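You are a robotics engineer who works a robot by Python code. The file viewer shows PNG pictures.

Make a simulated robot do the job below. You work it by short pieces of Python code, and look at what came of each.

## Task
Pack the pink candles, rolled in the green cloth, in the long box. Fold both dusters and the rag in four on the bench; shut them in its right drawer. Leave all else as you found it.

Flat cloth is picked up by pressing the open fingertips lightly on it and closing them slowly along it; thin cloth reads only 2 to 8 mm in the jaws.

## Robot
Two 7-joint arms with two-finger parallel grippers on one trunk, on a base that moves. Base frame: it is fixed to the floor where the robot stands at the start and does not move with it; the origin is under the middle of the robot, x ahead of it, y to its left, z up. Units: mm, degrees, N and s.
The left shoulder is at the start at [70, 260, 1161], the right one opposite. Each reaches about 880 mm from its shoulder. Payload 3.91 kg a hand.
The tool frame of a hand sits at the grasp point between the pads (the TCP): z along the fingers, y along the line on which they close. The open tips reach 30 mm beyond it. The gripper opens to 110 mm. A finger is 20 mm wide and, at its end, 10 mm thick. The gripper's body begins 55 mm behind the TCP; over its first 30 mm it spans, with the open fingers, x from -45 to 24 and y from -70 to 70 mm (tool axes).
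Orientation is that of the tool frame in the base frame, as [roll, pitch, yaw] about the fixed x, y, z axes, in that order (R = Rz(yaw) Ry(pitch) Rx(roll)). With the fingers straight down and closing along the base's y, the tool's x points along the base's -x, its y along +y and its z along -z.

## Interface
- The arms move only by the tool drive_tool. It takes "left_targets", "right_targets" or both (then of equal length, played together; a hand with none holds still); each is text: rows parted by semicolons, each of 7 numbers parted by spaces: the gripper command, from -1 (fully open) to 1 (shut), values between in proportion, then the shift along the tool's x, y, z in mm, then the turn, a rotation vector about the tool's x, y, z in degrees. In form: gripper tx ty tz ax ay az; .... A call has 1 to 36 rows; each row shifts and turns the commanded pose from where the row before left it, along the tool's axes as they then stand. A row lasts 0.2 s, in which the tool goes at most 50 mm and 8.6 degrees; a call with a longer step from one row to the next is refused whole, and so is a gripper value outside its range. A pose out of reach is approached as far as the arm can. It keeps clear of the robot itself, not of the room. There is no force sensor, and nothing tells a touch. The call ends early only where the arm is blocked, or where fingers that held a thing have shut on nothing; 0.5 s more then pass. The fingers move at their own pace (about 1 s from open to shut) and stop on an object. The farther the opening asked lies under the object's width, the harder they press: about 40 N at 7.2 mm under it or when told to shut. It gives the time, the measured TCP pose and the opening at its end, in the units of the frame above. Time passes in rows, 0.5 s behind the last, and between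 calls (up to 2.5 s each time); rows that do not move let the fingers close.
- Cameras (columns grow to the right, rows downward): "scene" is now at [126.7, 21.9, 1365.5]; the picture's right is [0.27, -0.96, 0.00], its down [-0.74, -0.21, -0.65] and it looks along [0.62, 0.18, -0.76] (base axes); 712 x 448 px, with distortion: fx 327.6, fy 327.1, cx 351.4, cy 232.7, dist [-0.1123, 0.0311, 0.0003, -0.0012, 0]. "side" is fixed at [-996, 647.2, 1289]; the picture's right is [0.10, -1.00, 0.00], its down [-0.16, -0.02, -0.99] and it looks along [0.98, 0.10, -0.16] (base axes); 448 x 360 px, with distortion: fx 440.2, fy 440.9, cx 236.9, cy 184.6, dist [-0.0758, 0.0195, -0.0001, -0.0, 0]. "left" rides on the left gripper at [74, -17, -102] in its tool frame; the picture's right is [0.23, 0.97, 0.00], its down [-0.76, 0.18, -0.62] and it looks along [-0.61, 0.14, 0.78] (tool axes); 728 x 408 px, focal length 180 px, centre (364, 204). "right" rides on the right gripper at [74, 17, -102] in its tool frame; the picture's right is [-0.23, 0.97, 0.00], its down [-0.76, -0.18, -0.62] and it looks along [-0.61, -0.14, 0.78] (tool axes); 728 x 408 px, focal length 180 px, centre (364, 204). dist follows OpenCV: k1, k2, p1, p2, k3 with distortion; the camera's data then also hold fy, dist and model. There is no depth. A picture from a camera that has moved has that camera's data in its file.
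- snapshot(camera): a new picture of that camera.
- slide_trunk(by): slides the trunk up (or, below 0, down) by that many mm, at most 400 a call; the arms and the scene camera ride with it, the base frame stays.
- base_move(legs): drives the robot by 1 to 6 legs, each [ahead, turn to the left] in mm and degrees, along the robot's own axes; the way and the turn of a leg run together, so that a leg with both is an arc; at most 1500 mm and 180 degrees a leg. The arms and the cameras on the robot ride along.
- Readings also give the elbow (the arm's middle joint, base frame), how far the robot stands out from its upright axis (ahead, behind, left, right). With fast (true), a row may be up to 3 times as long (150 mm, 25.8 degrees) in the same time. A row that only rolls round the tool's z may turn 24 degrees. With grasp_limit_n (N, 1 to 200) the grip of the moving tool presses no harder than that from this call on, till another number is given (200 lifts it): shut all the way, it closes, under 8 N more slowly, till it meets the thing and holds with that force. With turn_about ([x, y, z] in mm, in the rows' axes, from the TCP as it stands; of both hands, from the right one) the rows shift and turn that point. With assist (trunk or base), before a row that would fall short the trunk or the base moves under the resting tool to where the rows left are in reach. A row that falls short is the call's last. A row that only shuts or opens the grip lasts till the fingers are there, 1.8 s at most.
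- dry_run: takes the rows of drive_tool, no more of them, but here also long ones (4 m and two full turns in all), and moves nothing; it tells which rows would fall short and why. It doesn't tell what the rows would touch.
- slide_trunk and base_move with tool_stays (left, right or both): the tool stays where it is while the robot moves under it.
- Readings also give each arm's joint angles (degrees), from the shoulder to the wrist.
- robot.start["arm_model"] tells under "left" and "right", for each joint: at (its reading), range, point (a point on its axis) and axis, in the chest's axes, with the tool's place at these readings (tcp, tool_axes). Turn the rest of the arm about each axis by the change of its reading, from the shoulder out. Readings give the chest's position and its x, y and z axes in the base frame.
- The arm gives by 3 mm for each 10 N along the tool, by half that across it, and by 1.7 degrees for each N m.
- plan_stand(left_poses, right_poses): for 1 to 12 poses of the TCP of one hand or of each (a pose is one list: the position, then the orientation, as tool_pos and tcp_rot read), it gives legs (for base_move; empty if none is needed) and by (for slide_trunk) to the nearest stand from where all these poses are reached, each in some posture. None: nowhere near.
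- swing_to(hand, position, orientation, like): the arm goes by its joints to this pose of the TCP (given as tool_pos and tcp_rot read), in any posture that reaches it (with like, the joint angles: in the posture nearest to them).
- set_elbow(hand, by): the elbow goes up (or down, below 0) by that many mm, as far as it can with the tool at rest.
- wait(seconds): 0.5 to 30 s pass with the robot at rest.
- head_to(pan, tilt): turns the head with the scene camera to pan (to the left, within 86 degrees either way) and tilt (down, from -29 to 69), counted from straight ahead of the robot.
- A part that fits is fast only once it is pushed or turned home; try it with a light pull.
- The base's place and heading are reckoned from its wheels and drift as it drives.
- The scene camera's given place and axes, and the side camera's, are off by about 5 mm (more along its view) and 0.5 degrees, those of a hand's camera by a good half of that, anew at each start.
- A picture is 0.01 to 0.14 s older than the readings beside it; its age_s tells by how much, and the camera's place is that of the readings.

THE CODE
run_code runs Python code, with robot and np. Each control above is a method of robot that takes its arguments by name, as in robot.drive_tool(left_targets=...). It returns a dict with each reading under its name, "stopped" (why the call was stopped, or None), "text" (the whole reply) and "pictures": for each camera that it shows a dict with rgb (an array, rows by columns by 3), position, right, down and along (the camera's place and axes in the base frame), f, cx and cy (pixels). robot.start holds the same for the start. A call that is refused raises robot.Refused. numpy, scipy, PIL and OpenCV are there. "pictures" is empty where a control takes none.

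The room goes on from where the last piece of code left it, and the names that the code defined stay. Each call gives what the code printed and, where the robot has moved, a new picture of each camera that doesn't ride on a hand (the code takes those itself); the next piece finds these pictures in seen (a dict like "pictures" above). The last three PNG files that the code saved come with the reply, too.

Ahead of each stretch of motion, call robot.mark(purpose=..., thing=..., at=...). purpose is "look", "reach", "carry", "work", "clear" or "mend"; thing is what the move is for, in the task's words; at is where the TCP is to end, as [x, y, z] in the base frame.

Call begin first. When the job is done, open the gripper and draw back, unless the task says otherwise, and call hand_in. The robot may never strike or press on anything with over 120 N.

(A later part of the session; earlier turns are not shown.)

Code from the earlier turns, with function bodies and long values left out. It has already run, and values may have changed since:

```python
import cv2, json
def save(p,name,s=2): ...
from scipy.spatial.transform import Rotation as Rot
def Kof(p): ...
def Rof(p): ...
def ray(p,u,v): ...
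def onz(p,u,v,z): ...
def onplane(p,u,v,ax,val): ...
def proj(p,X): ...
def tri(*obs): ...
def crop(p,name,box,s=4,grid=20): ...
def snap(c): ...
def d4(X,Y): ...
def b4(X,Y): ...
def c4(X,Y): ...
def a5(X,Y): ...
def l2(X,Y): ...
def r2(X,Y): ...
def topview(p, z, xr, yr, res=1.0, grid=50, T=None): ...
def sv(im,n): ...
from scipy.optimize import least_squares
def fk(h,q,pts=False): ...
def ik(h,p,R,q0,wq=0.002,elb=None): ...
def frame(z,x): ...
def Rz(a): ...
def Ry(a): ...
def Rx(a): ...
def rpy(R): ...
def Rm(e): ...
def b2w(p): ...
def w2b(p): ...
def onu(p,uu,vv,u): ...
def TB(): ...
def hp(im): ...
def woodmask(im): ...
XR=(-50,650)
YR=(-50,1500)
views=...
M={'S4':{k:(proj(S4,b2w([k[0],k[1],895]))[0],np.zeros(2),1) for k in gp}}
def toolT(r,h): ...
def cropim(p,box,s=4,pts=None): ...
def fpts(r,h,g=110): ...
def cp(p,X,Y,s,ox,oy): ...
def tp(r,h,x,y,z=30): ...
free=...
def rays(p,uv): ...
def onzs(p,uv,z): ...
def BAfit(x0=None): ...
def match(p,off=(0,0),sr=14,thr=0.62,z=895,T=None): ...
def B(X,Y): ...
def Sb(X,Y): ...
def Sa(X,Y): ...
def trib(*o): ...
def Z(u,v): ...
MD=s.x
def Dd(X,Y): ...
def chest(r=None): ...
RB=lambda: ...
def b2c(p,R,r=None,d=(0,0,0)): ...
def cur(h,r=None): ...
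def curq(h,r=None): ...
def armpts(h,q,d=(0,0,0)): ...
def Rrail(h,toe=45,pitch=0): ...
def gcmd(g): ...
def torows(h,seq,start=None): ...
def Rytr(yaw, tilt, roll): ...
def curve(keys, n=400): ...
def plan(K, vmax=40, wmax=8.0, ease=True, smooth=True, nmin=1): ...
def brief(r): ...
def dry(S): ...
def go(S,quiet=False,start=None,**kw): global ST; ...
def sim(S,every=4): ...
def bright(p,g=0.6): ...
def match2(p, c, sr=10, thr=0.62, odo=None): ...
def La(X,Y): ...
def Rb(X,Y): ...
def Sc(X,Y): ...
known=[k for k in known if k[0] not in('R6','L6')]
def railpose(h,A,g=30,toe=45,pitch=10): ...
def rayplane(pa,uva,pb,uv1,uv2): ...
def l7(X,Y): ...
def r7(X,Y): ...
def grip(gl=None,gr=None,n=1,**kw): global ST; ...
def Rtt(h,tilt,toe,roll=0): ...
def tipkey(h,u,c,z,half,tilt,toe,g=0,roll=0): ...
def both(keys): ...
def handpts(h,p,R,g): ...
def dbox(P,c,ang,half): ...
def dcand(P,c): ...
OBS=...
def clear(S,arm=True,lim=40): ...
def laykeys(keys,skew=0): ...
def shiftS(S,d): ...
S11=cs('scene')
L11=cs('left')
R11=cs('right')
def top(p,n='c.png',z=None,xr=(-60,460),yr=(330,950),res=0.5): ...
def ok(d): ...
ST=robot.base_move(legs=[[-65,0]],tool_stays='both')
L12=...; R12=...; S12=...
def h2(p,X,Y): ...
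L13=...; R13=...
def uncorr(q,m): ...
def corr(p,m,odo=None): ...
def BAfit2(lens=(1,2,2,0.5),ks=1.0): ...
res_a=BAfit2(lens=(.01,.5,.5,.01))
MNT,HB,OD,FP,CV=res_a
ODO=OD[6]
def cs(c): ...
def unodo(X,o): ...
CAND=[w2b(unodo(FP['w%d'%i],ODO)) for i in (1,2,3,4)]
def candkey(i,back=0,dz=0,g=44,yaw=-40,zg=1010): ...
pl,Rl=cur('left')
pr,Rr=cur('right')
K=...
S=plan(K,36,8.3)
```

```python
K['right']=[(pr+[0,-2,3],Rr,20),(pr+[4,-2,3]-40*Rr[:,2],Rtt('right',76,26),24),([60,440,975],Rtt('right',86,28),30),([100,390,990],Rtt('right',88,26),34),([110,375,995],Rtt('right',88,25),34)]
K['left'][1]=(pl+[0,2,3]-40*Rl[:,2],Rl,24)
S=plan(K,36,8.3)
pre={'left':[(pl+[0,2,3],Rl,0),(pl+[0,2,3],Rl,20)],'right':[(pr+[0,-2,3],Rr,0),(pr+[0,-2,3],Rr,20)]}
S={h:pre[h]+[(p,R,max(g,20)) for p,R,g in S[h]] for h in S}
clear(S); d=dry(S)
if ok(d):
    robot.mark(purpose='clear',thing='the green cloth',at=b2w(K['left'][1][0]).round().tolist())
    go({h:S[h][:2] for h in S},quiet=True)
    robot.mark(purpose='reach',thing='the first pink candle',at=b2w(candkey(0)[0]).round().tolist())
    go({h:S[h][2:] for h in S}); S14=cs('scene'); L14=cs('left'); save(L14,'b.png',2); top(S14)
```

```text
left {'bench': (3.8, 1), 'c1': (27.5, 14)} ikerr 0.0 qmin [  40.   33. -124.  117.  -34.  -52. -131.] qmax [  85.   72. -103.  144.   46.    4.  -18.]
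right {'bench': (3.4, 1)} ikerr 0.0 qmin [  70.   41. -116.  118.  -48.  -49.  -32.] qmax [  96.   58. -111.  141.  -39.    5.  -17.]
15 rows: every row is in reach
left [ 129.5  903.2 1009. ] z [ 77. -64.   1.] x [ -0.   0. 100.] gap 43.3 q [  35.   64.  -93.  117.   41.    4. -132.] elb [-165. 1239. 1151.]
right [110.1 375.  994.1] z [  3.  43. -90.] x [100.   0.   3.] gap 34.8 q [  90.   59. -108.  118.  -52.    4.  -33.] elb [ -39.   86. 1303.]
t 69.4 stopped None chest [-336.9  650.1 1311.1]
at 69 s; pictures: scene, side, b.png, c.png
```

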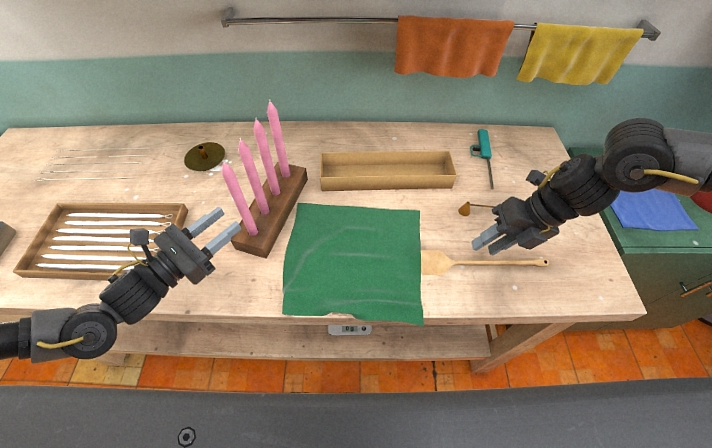

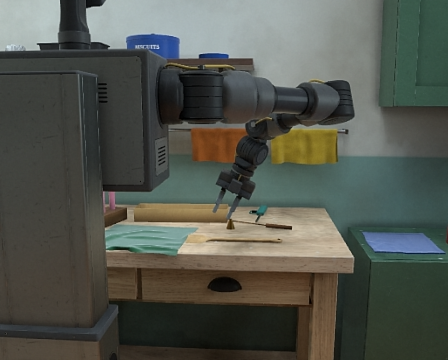

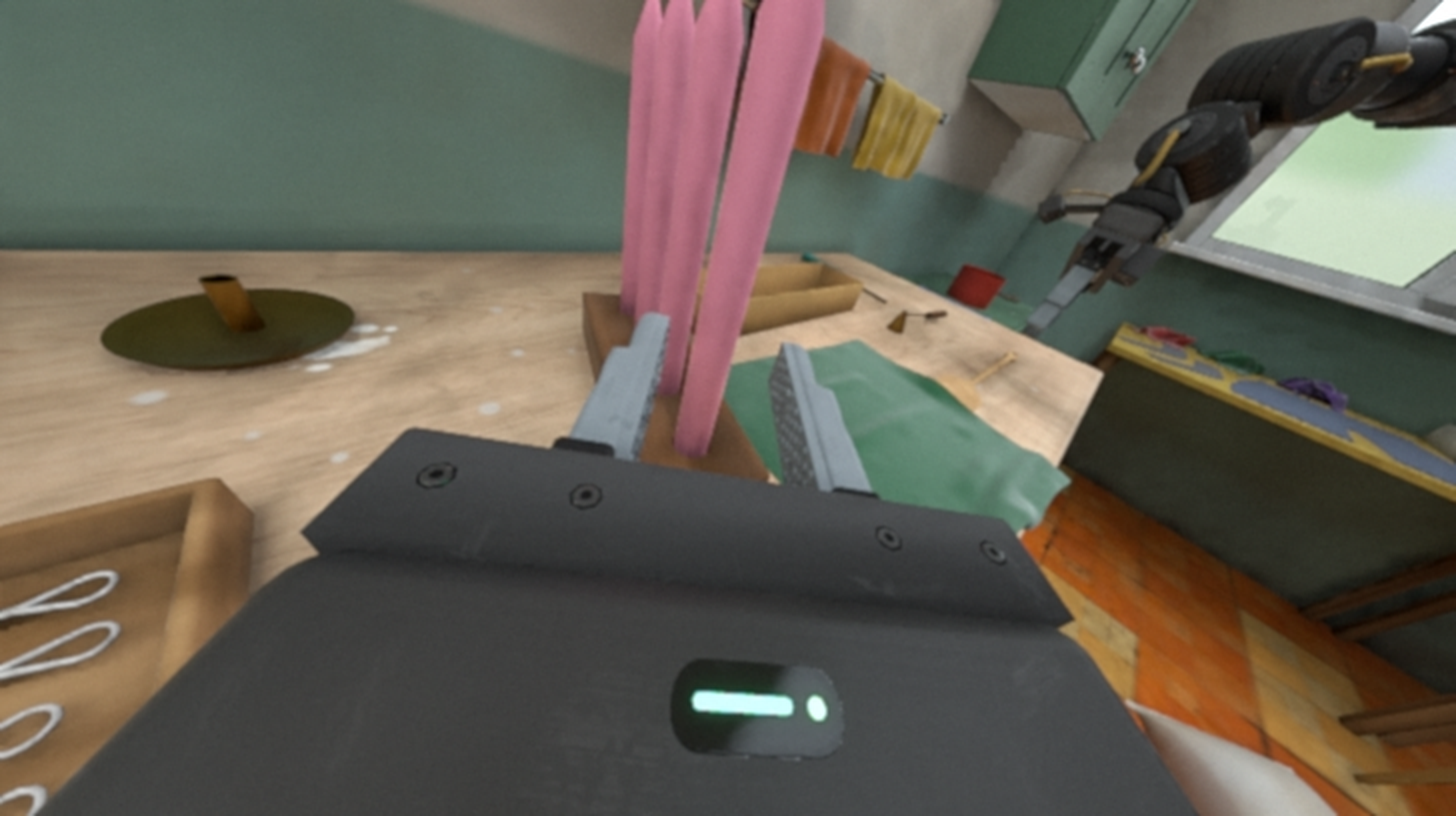

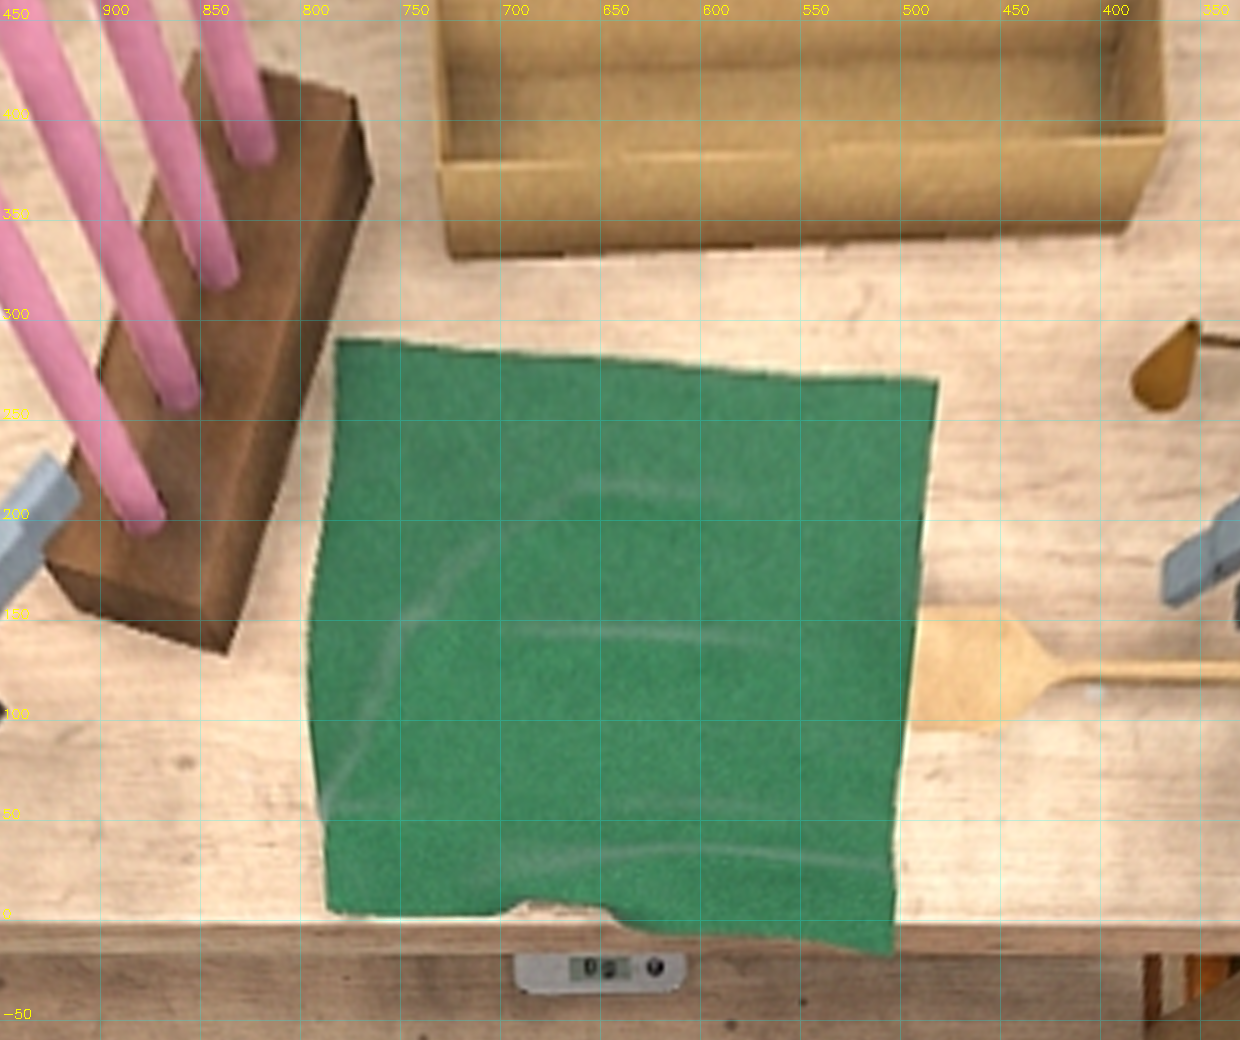

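```python
def pinkmask(im):
    h=cv2.cvtColor(im,cv2.COLOR_RGB2HSV); return ((h[...,0]>155)&(h[...,0]<178)&(h[...,1]>55)&(h[...,2]>70))
for p,n in ((L14,'L'),(S14,'S')):
    m=pinkmask(p['rgb'])
    for z in (960,1010,1060):
        c=np.array([*CAND[0][:2],z]); o=w2b(p['position']); d=c-o; d[2]=0; d/=np.linalg.norm(d); t=np.array([-d[1],d[0],0]); ss=np.arange(-16,16,.25)
        uv=proj(p,[b2w(c+s*t) for s in ss]); val=cv2.remap(m.astype(np.float32),uv[:,0].astype(np.float32)[None],uv[:,1].astype(np.float32)[None],cv2.INTER_LINEAR)[0]>.5
        i=j=64
        while i>0 and val[i-1]: i-=1
        while j<127 and val[j+1]: j+=1
        print(n,z,ss[i],ss[j],t)
print('stand top',trib(h2(L14,693,452),h2(S14,507,468))) 
robot.mark(purpose='reach',thing='the first pink candle',at=b2w(candkey(0)[0]).round().tolist())
S=plan({'left':[candkey(0,0,0,36)]},16); go(S,quiet=True)
grip(gl=0,grasp_limit_n=14)
L15=cs('left'); sv(cropim(L15,(260,90,470,280),6),'a.png')
```

```text
L 960 -8.0 10.0 [0.7 0.7 0. ]
L 1010 -8.5 10.5 [0.7 0.7 0. ]
L 1060 -9.25 11.5 [0.7 0.7 0. ]
S 960 -8.75 8.75 [-0.5  0.9  0. ]
S 1010 -8.25 9.5 [-0.5  0.9  0. ]
S 1060 -8.5 8.5 [-0.5  0.9  0. ]
stand top (array([173.1, 863.2, 917.9]), [1.1, 1.1])
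left [ 160.5  877.2 1010. ] z [ 77. -64.  -0.] x [  0.   0. 100.] gap 20.2 q [  38.   59.  -91.  115.   38.   -0. -131.] elb [-140. 1222. 1136.]
right [110.1 375.2 994.1] z [  3.  43. -90.] x [100.   0.   3.] gap 34.8 q [  90.   59. -108.  118.  -52.    4.  -33.] elb [ -39.   85. 1303.]
t 72.3 stopped None chest [-336.7  650.3 1311.1]
at 72 s; pictures: scene, side, a.png
```

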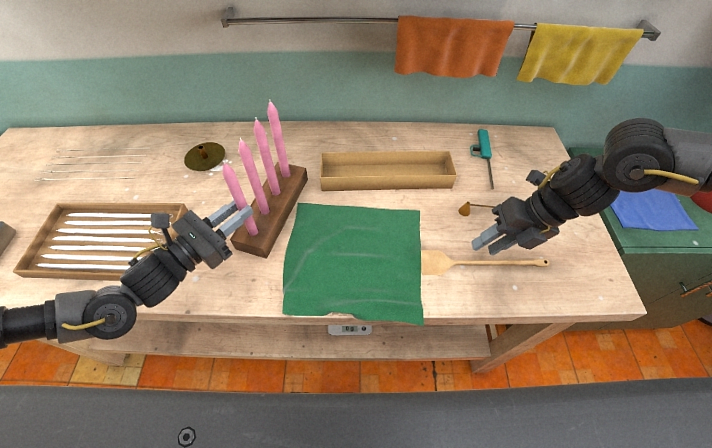

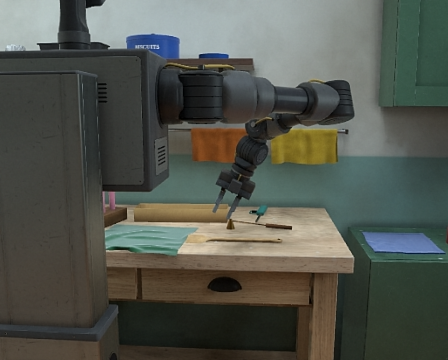

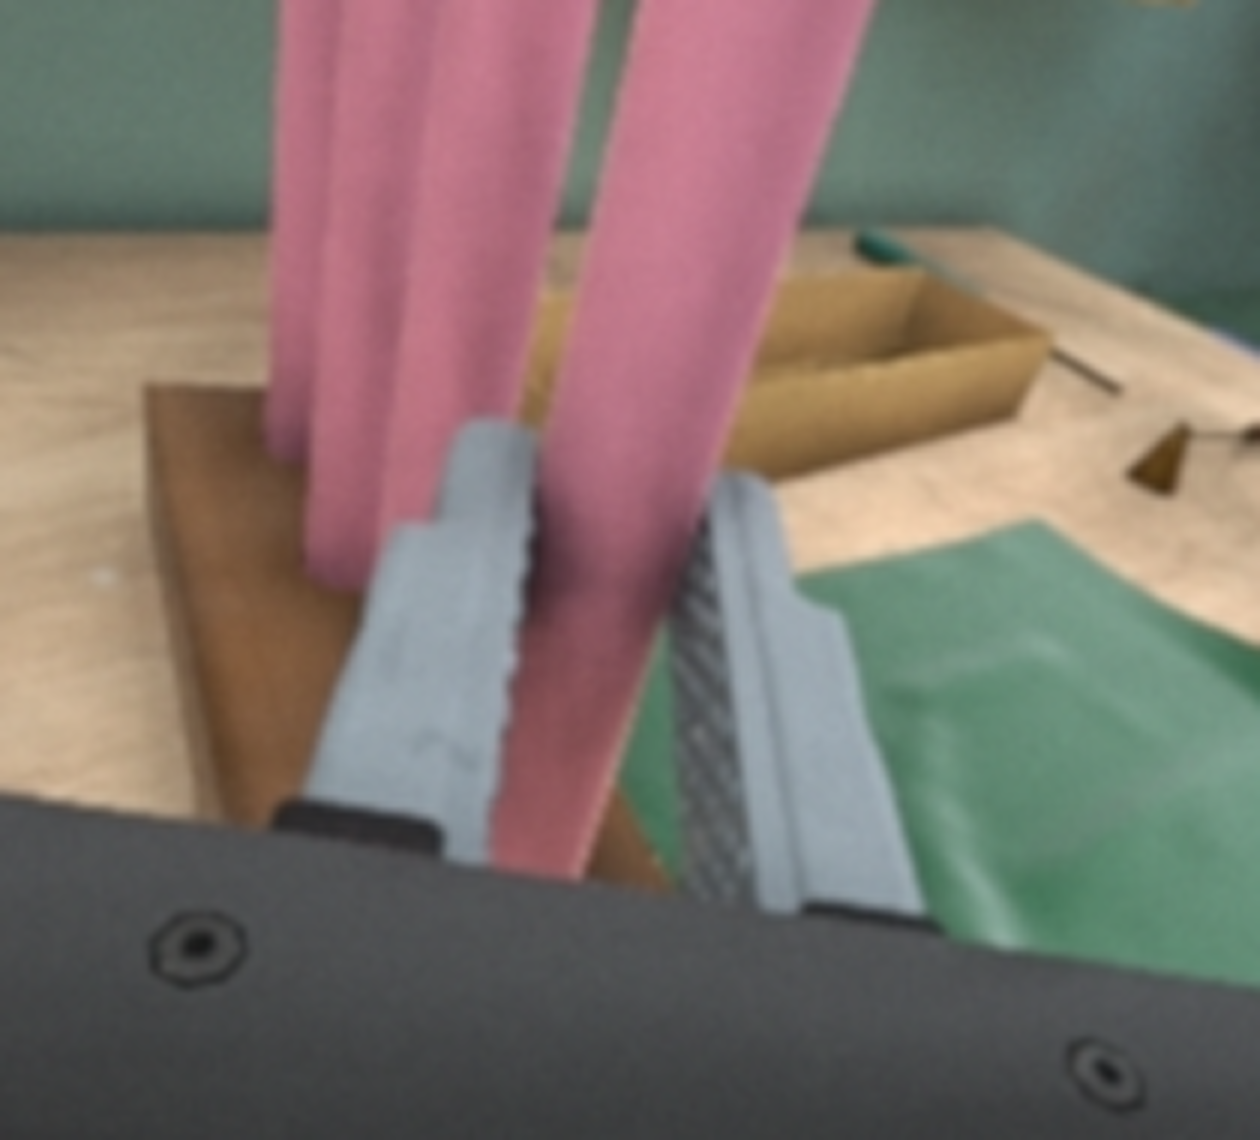

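```python
robot.mark(purpose='carry',thing='the first pink candle',at=b2w([160,640,912]).round().tolist())
S={'left':[candkey(0,0,dz,0) for dz in (6,18,36,54,62)]}; go(S)
S16=cs('scene'); R16=cs('right'); crop(S16,'a.png',(170,100,330,270),7); save(R16,'b.png',2)
```

```text
left [ 159.8  876.3 1072. ] z [ 77. -64.   0.] x [ -0.   0. 100.] gap 20.2 q [  42.   64.  -88.  124.   33.   -7. -130.] elb [-143. 1238. 1166.]
right [110.3 375.2 994. ] z [  3.  43. -90.] x [100.   0.   3.] gap 34.8 q [  90.   59. -108.  118.  -52.    4.  -33.] elb [ -39.   85. 1303.]
t 73.7 stopped None chest [-336.6  650.3 1311. ]
at 74 s; pictures: scene, side, a.png, b.png
```

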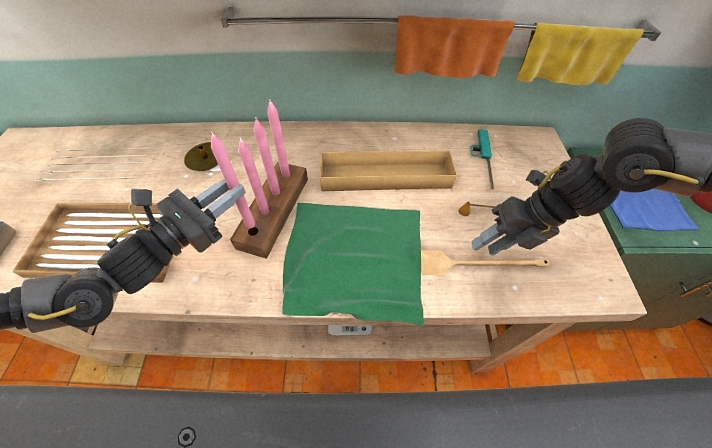

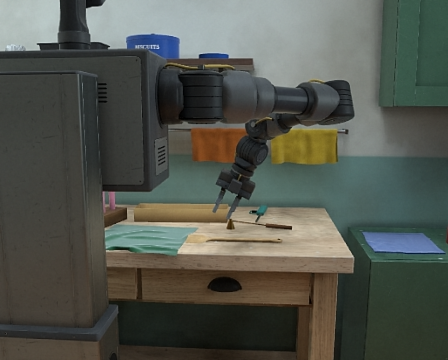

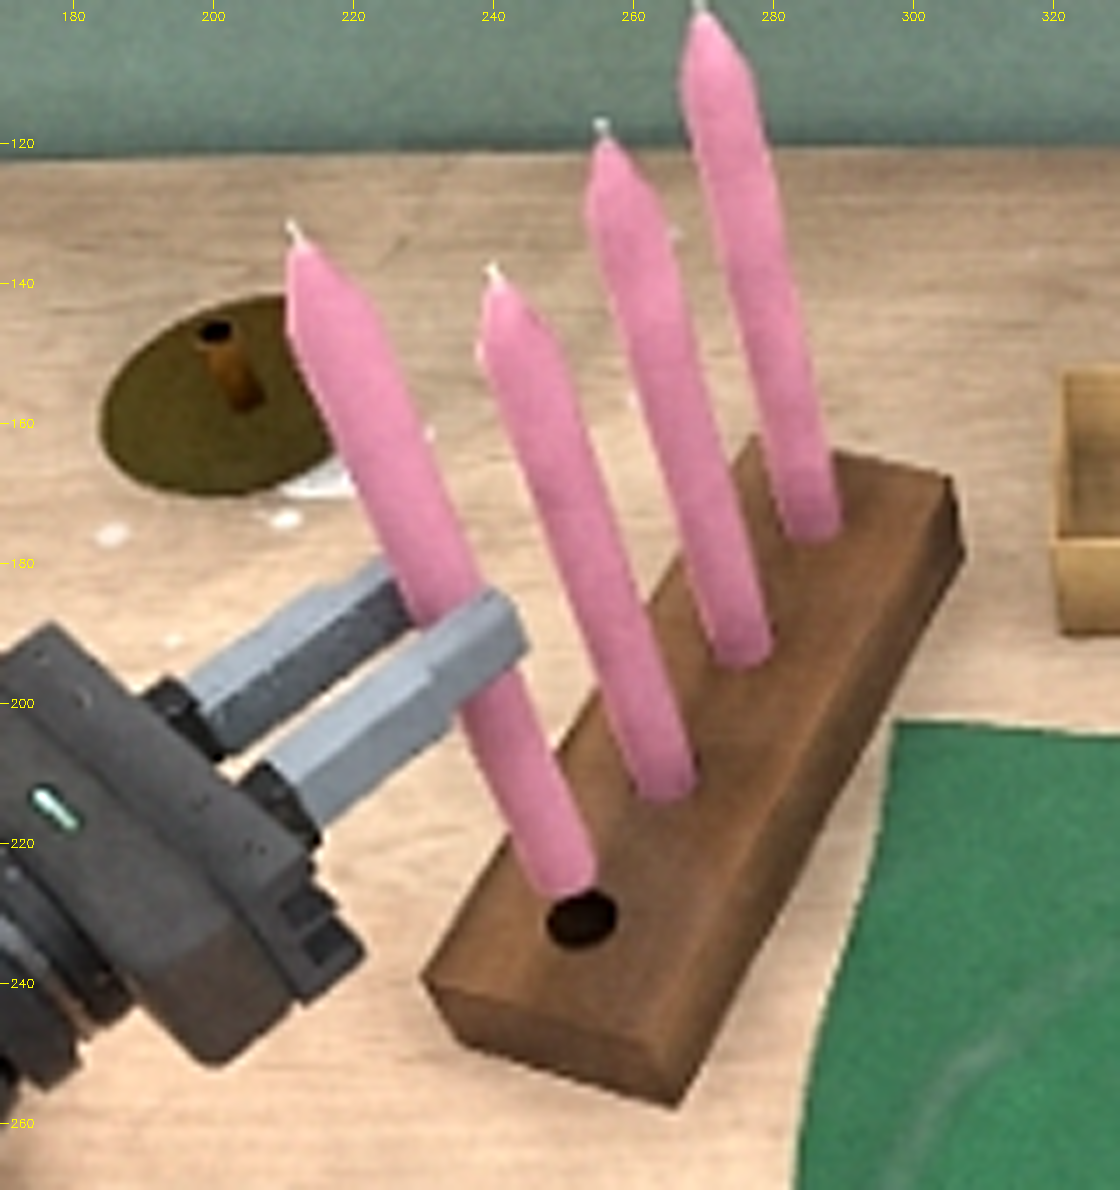

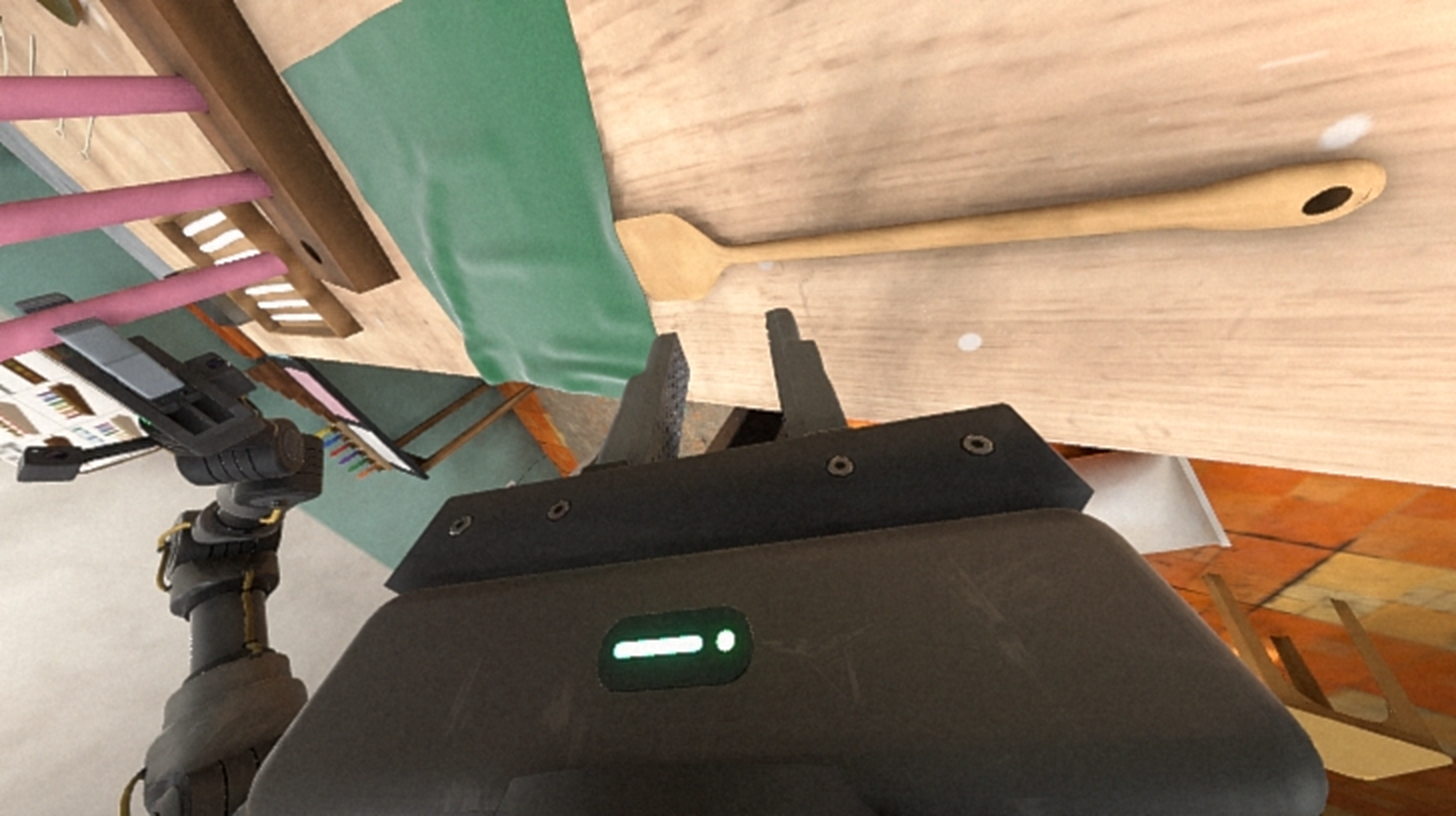

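```python
def clearheld(S,h='left',skip=()):
    best={}
    for i,(p,R,g) in enumerate(S[h]):
        P=np.array([[x,0,21] for x in np.linspace(-116,116,24)])@R.T+p
        for n,f in OBS.items():
            if n in skip: continue
            d=f(P).min()-10.5
            if d<best.get(n,(1e9,))[0]: best[n]=(round(float(d),1),i)
    print('held',{n:v for n,v in best.items() if v[0]<40})
OBS.pop('c1'); OBS['stand']=lambda P:dbox(P,np.array([263,837.2,HB+20]),-17,np.array([125,37,20]))
CY=-93.5
def laykey(u,dz=0,g=0,v=642): return (np.array([u,v,912.8+dz]),Rytr(CY,90,0),g)
K={'left':[([140,820,1078],Rytr(-52,14,0),0),([140,715,1040],Rytr(-75,55,0),0),([160,648,965],Rytr(-92,86,0),0),laykey(162,14)]}
S=plan(K,40,8.3); S['left']+=[laykey(162,6),laykey(162,2),laykey(162,0)]
clear(S); clearheld(S); d=dry(S)
if ok(d):
    go(S); R17=cs('right'); L17=cs('left'); sv(np.vstack([L17['rgb'],R17['rgb']]).repeat(2,0).repeat(2,1),'b.png')
```

```text
left {'bench': (2.9, 17)} ikerr 0.0 qmin [  45.   -7. -116.   77.  -65.  -20. -128.] qmax [ 93.  64. -89. 130.  27.   4. -85.]
held {'stand': (27.1, 0), 'bench': (1.4, 17)}
18 rows: every row is in reach
left [161.4 642.2 912.6] z [   0.    0. -100.] x [  -6. -100.   -0.] gap 20.2 q [  87.   -6. -116.   78.  -65.    2.  -99.] elb [ 102.  847. 1278.]
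right [110.3 374.9 994. ] z [  3.  43. -90.] x [100.   0.   3.] gap 34.8 q [  90.   59. -108.  118.  -52.    4.  -33.] elb [ -39.   85. 1303.]
t 77.6 stopped None chest [-336.5  650.  1310.8]
at 78 s; pictures: scene, side, b.png
```

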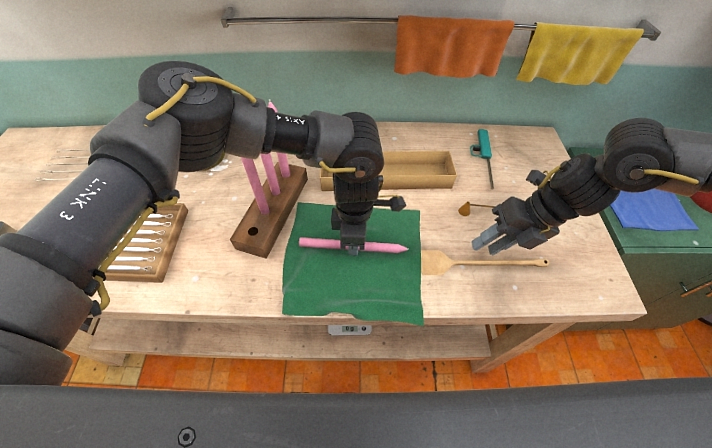

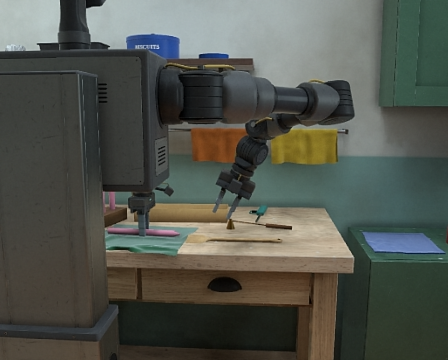

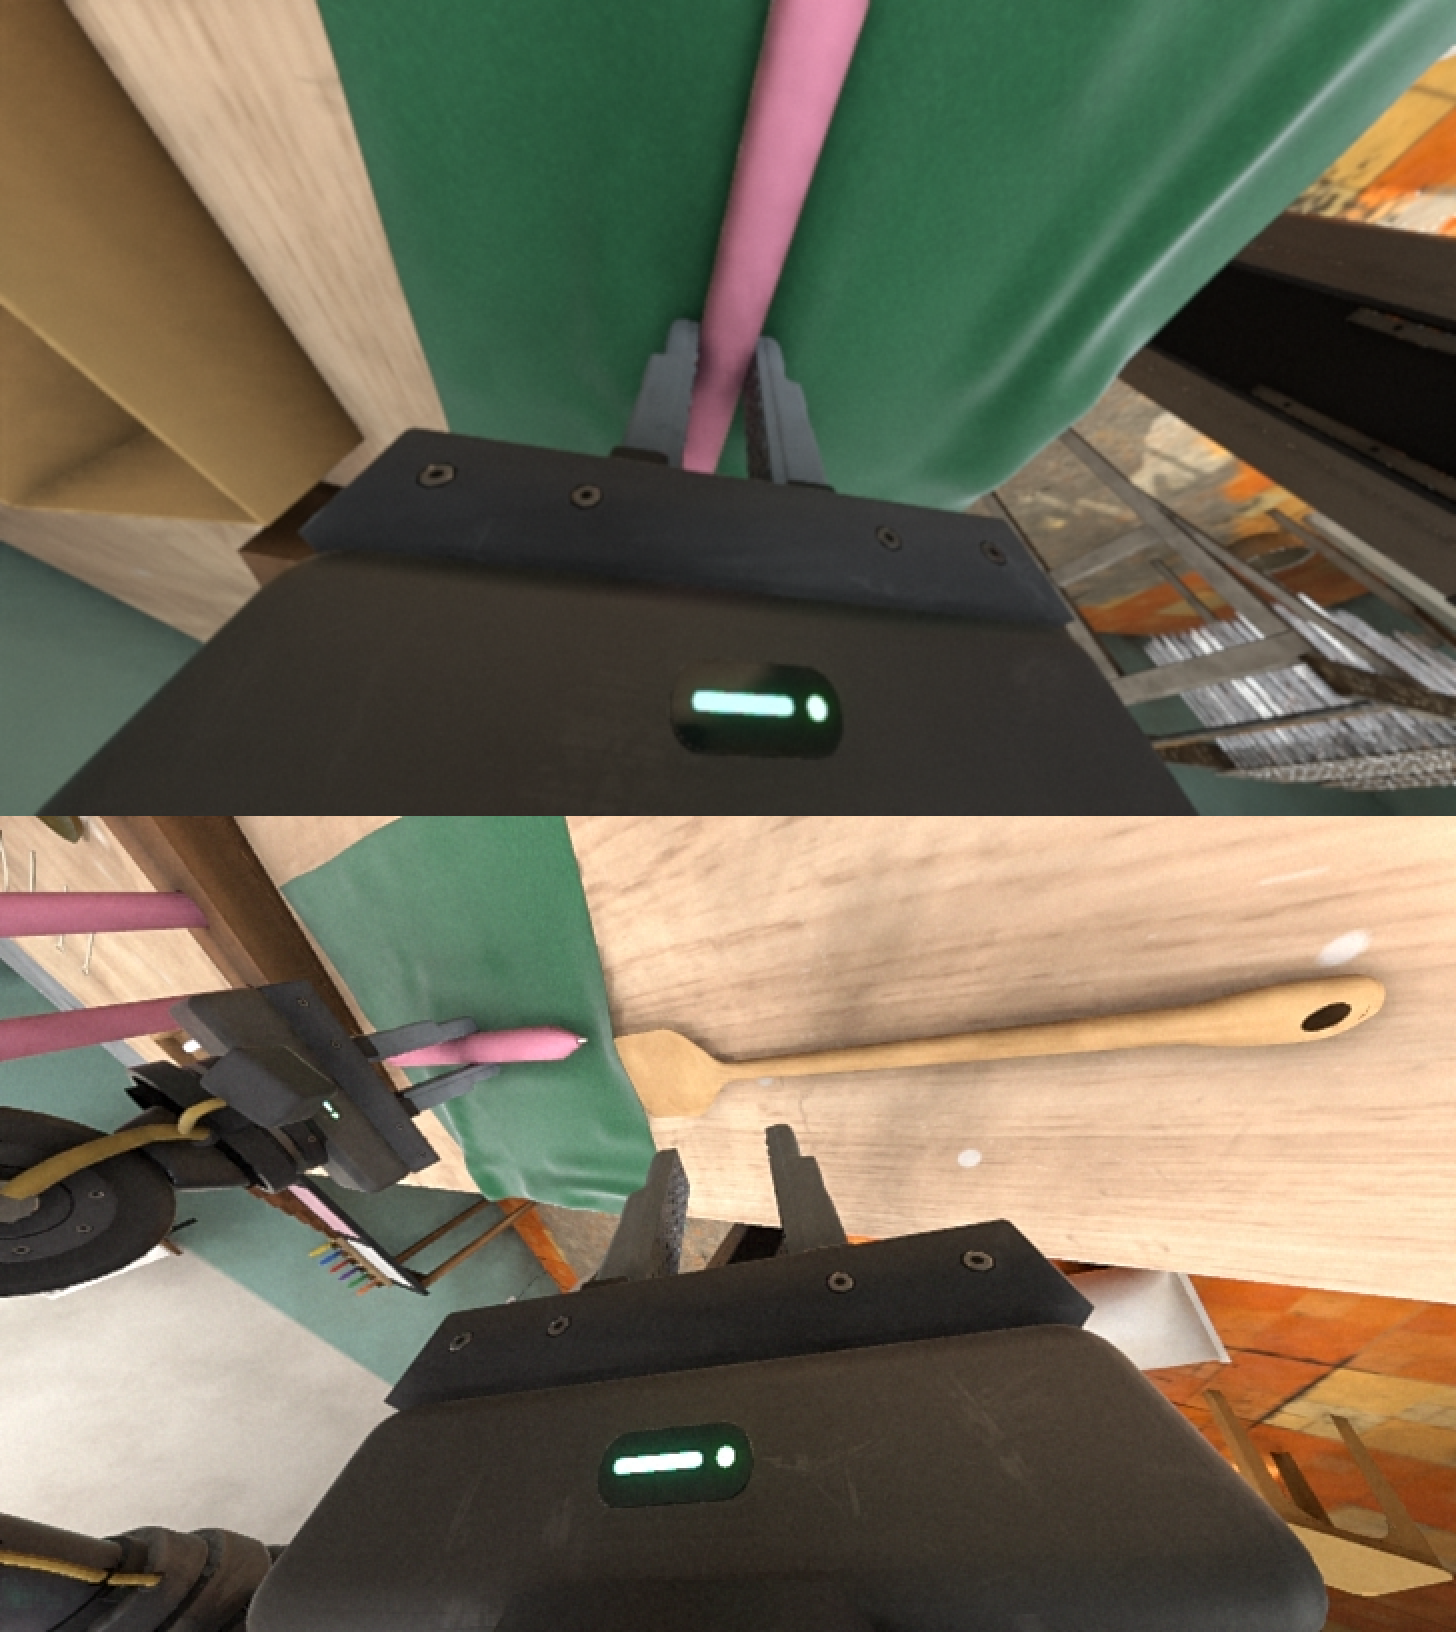

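```python
def fetch(i,yaw,u0,run=True):
    global ST
    robot.mark(purpose='clear',thing='the pink candle',at=b2w(laykey(u0,30)[0]).round().tolist())
    grip(gl=26)
    robot.mark(purpose='reach',thing='pink candle %d'%(i+1),at=b2w(candkey(i,yaw=yaw)[0]).round().tolist())
    p,R=cur('left'); pre=candkey(i,42,0,40,yaw)[0]
    K={'left':[(p+[0,0,26],R,26),([p[0]-8,680,p[2]+72],Rytr(-84,72,0),30),([min(pre[0]-35,170),775,1012],Rytr(-60,36,0),38),(pre+[-22,-8,2],Rytr(yaw-4,6,0),40),candkey(i,26,0,38,yaw),candkey(i,0,0,36,yaw)]}
    S=plan(K,36,8.3); S['left']=[(p+[0,0,6],R,26)]+S['left']; clear(S); d=dry(S)
    return S,ok(d)
S,o=fetch(1,-36,162)
top(cs('scene'))
```

```text
left [161.6 642.  912.3] z [  -0.    0. -100.] x [  -7. -100.   -0.] gap 26.4 q [  87.   -6. -116.   77.  -65.    3. -100.] elb [ 102.  846. 1278.]
right [110.2 374.9 994. ] z [  3.  43. -90.] x [100.   0.   3.] gap 34.8 q [  90.   59. -108.  118.  -52.    4.  -33.] elb [ -39.   85. 1303.]
t 78.2 stopped None chest [-336.6  650.  1310.8]
left {'bench': (8.3, 0), 'c2': (7.1, 15), 'c3': (37.5, 16)} ikerr 0.0 qmin [  41.   -6. -115.   78.  -66.  -21. -130.] qmax [ 90.  62. -91. 124.  38.   4. -89.]
17 rows: every row is in reach
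at 78 s; pictures: scene, side, c.png
```

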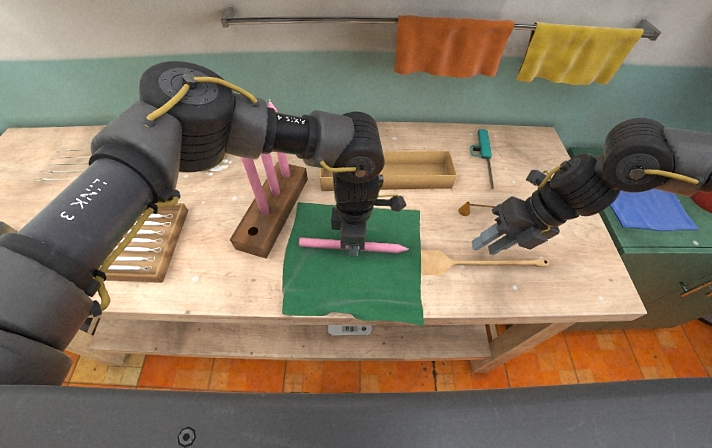

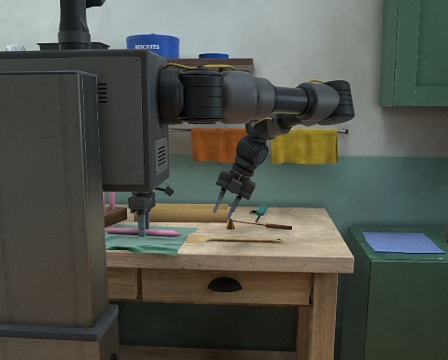

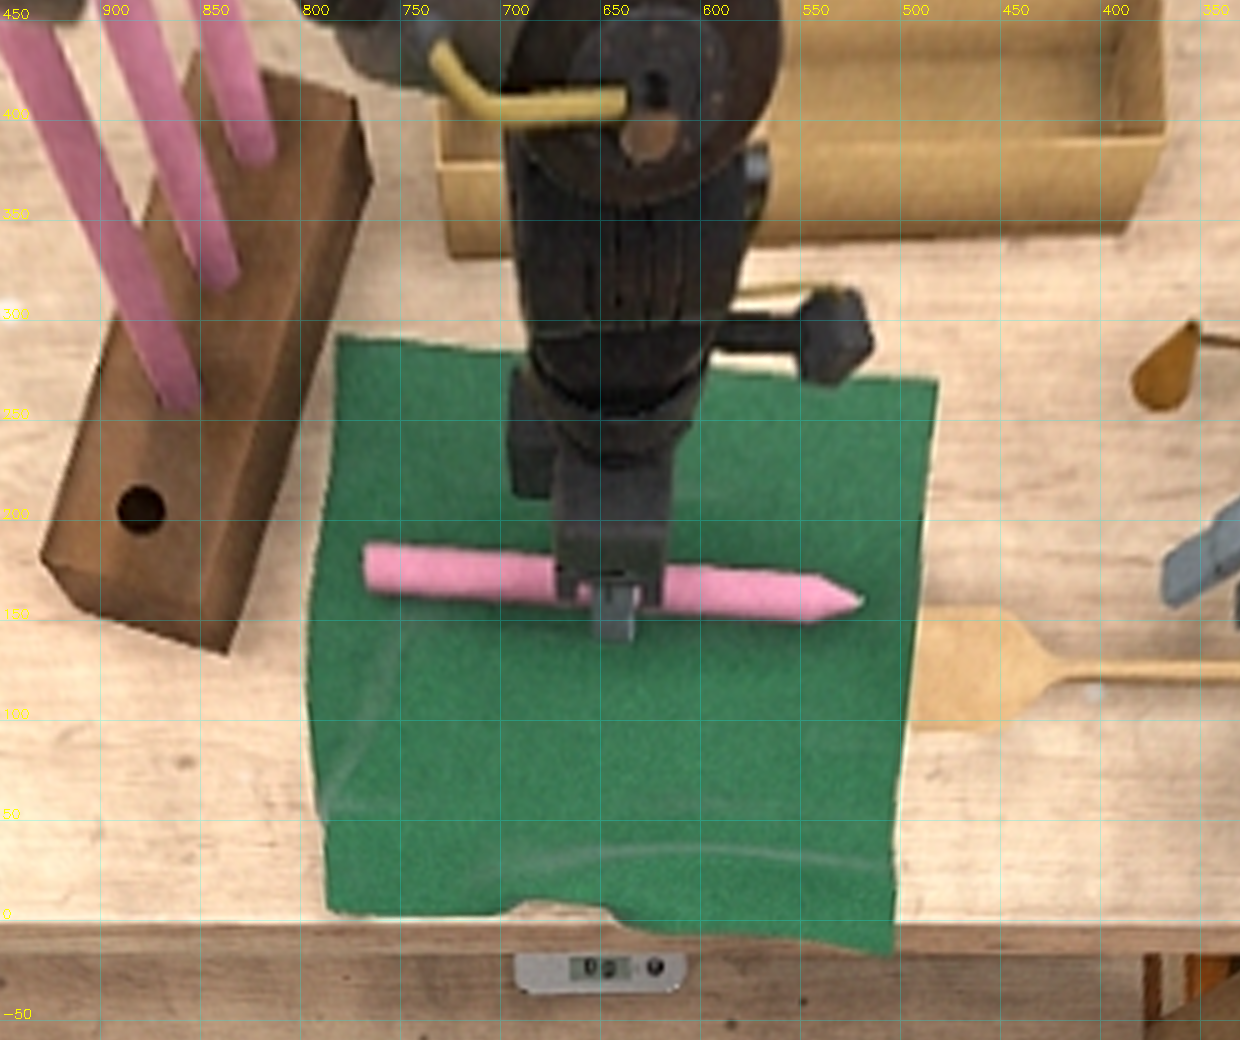

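```python
go(S,quiet=True); grip(gl=0,grasp_limit_n=14)
S18=cs('scene'); top(S18); sv(cropim(cs('left'),(260,90,470,280),4),'a.png')
```

```text
left [ 215.4  859.9 1010.5] z [ 81. -58.  -0.] x [ -0.  -0. 100.] gap 20.2 q [  43.   52.  -91.  108.   38.   -6. -128.] elb [-102. 1195. 1123.]
right [110.2 375.1 994.1] z [  3.  43. -90.] x [100.   0.   3.] gap 34.8 q [  90.   59. -108.  118.  -52.    4.  -33.] elb [ -39.   85. 1303.]
t 83.8 stopped None chest [-336.7  650.2 1310.8]
at 84 s; pictures: scene, side, c.png, a.png
```

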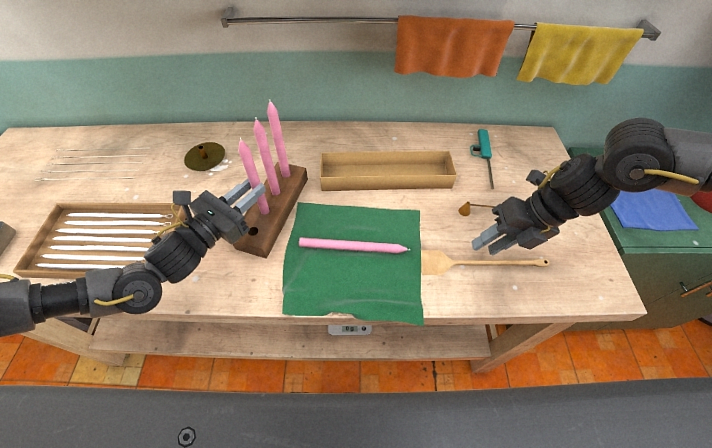

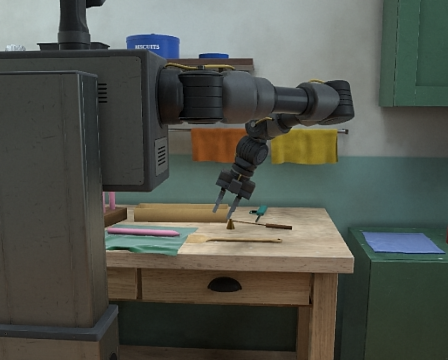

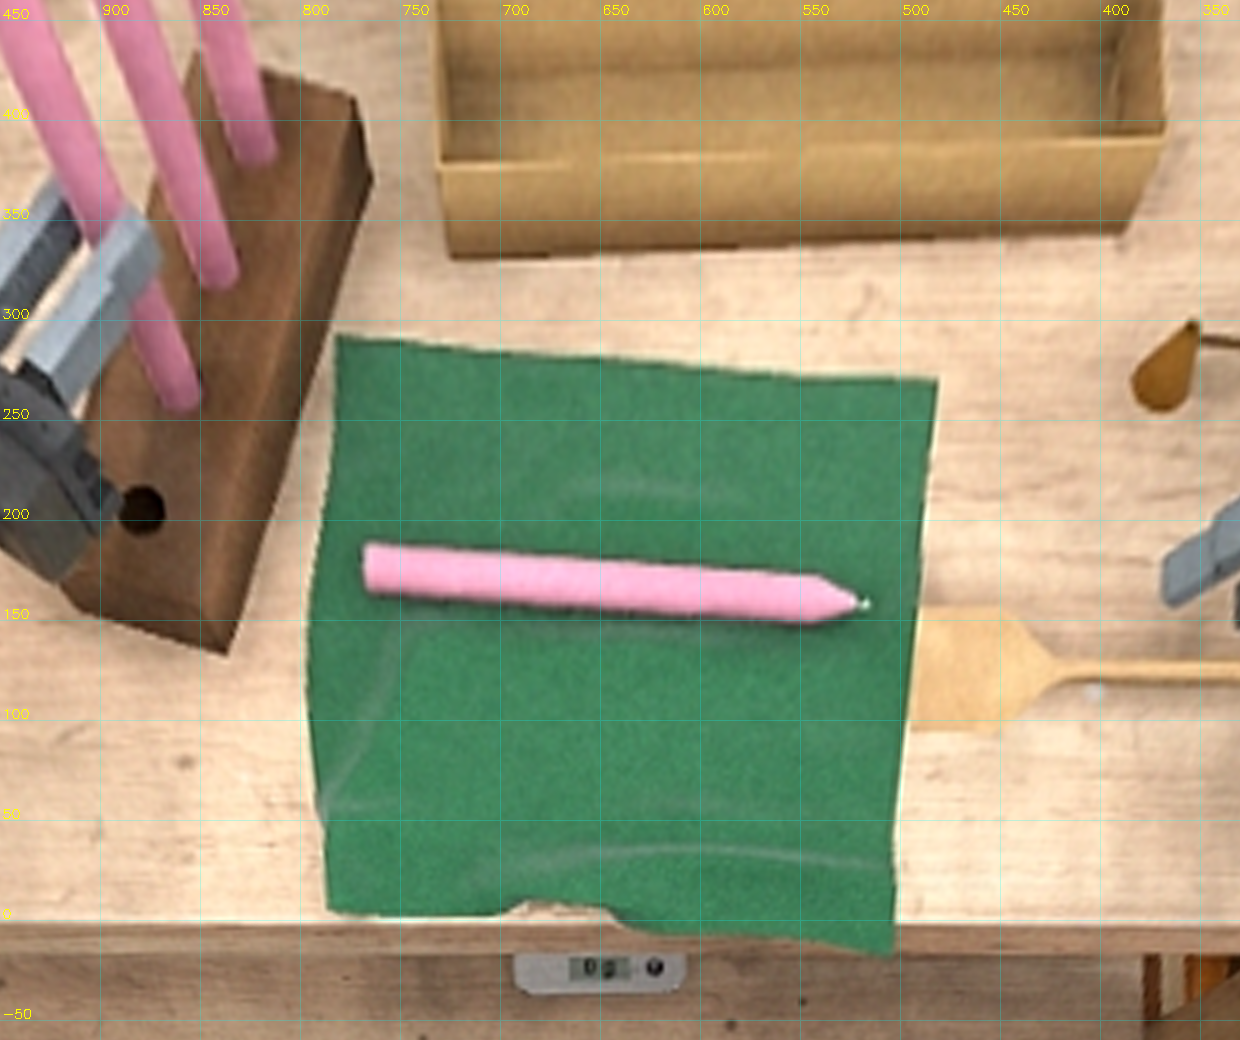

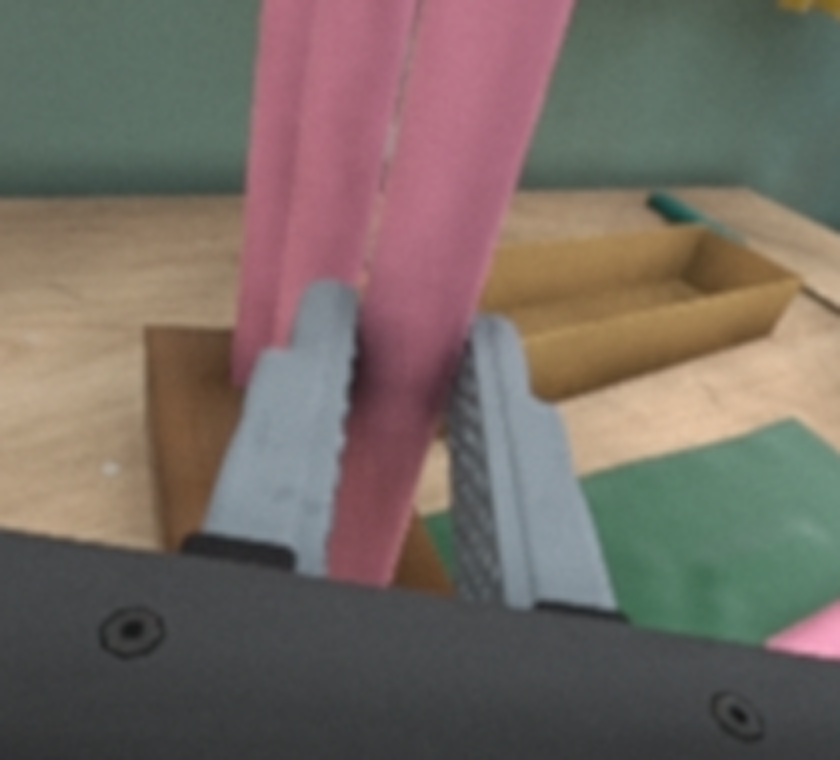

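```python
def bring(i,yaw,u,dz=0,extra=()):
    OBS.pop('c%d'%(i+1),None)
    robot.mark(purpose='carry',thing='pink candle %d'%(i+1),at=b2w(laykey(u,dz)[0]).round().tolist())
    up=[candkey(i,0,z,0,yaw) for z in (6,18,36)]; p=up[-1][0]
    K={'left':[candkey(i,0,6,0,yaw),candkey(i,0,36,0,yaw),candkey(i,0,54,0,yaw),(p+[-26,-50,36],Rytr(yaw-12,12,0),0),([min(p[0]-40,u+40),705,1040],Rytr(-74,55,0),0),([u+2,648,968+dz],Rytr(-92,86,0),0),laykey(u,22+dz)]}
    S=plan(K,36,8.3); S['left']=[candkey(i,0,5,0,yaw)]+S['left']+[laykey(u,dz+z) for z in (11,4,1,0)]+list(extra)
    clear(S); clearheld({'left':S['left'][4:]}); print([k[0].round().tolist() for k in S['left'][:6]]); return S,ok(dry(S))
S,o=bring(1,-36,126)
if o:
    go(S,quiet=True); S,o=fetch(2,-34,126); top(cs('scene'))
```

```text
left {'bench': (2.9, 20), 'c3': (38.3, 2)} ikerr 0.0 qmin [  43.   -6. -117.   87.  -64.  -21. -128.] qmax [ 94.  58. -90. 124.  37.   1. -85.]
held {'stand': (34.7, 0), 'bench': (1.4, 16)}
[[216.0, 859.0, 1015.0], [216.0, 859.0, 1030.0], [216.0, 859.0, 1065.0], [205.0, 839.0, 1077.0], [191.0, 810.0, 1082.0], [185.0, 790.0, 1081.0]]
21 rows: every row is in reach
left [126.2 641.1 912.8] z [  -0.   -1. -100.] x [  -6. -100.    1.] gap 26.2 q [  88.   -6. -116.   86.  -64.   -1.  -92.] elb [ 103.  851. 1283.]
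right [110.3 374.9 993.9] z [  3.  43. -90.] x [100.   0.   3.] gap 34.8 q [  90.   59. -107.  118.  -52.    4.  -33.] elb [ -39.   85. 1303.]
t 88.7 stopped None chest [-336.5  650.  1311.9]
left {'bench': (8.9, 0), 'c3': (7.1, 15), 'c4': (38.0, 16)} ikerr 0.0 qmin [  47.   -6. -116.   87.  -65.  -18. -125.] qmax [ 91.  57. -91. 119.  36.   0. -84.]
17 rows: every row is in reach
at 89 s; pictures: scene, side, c.png
```

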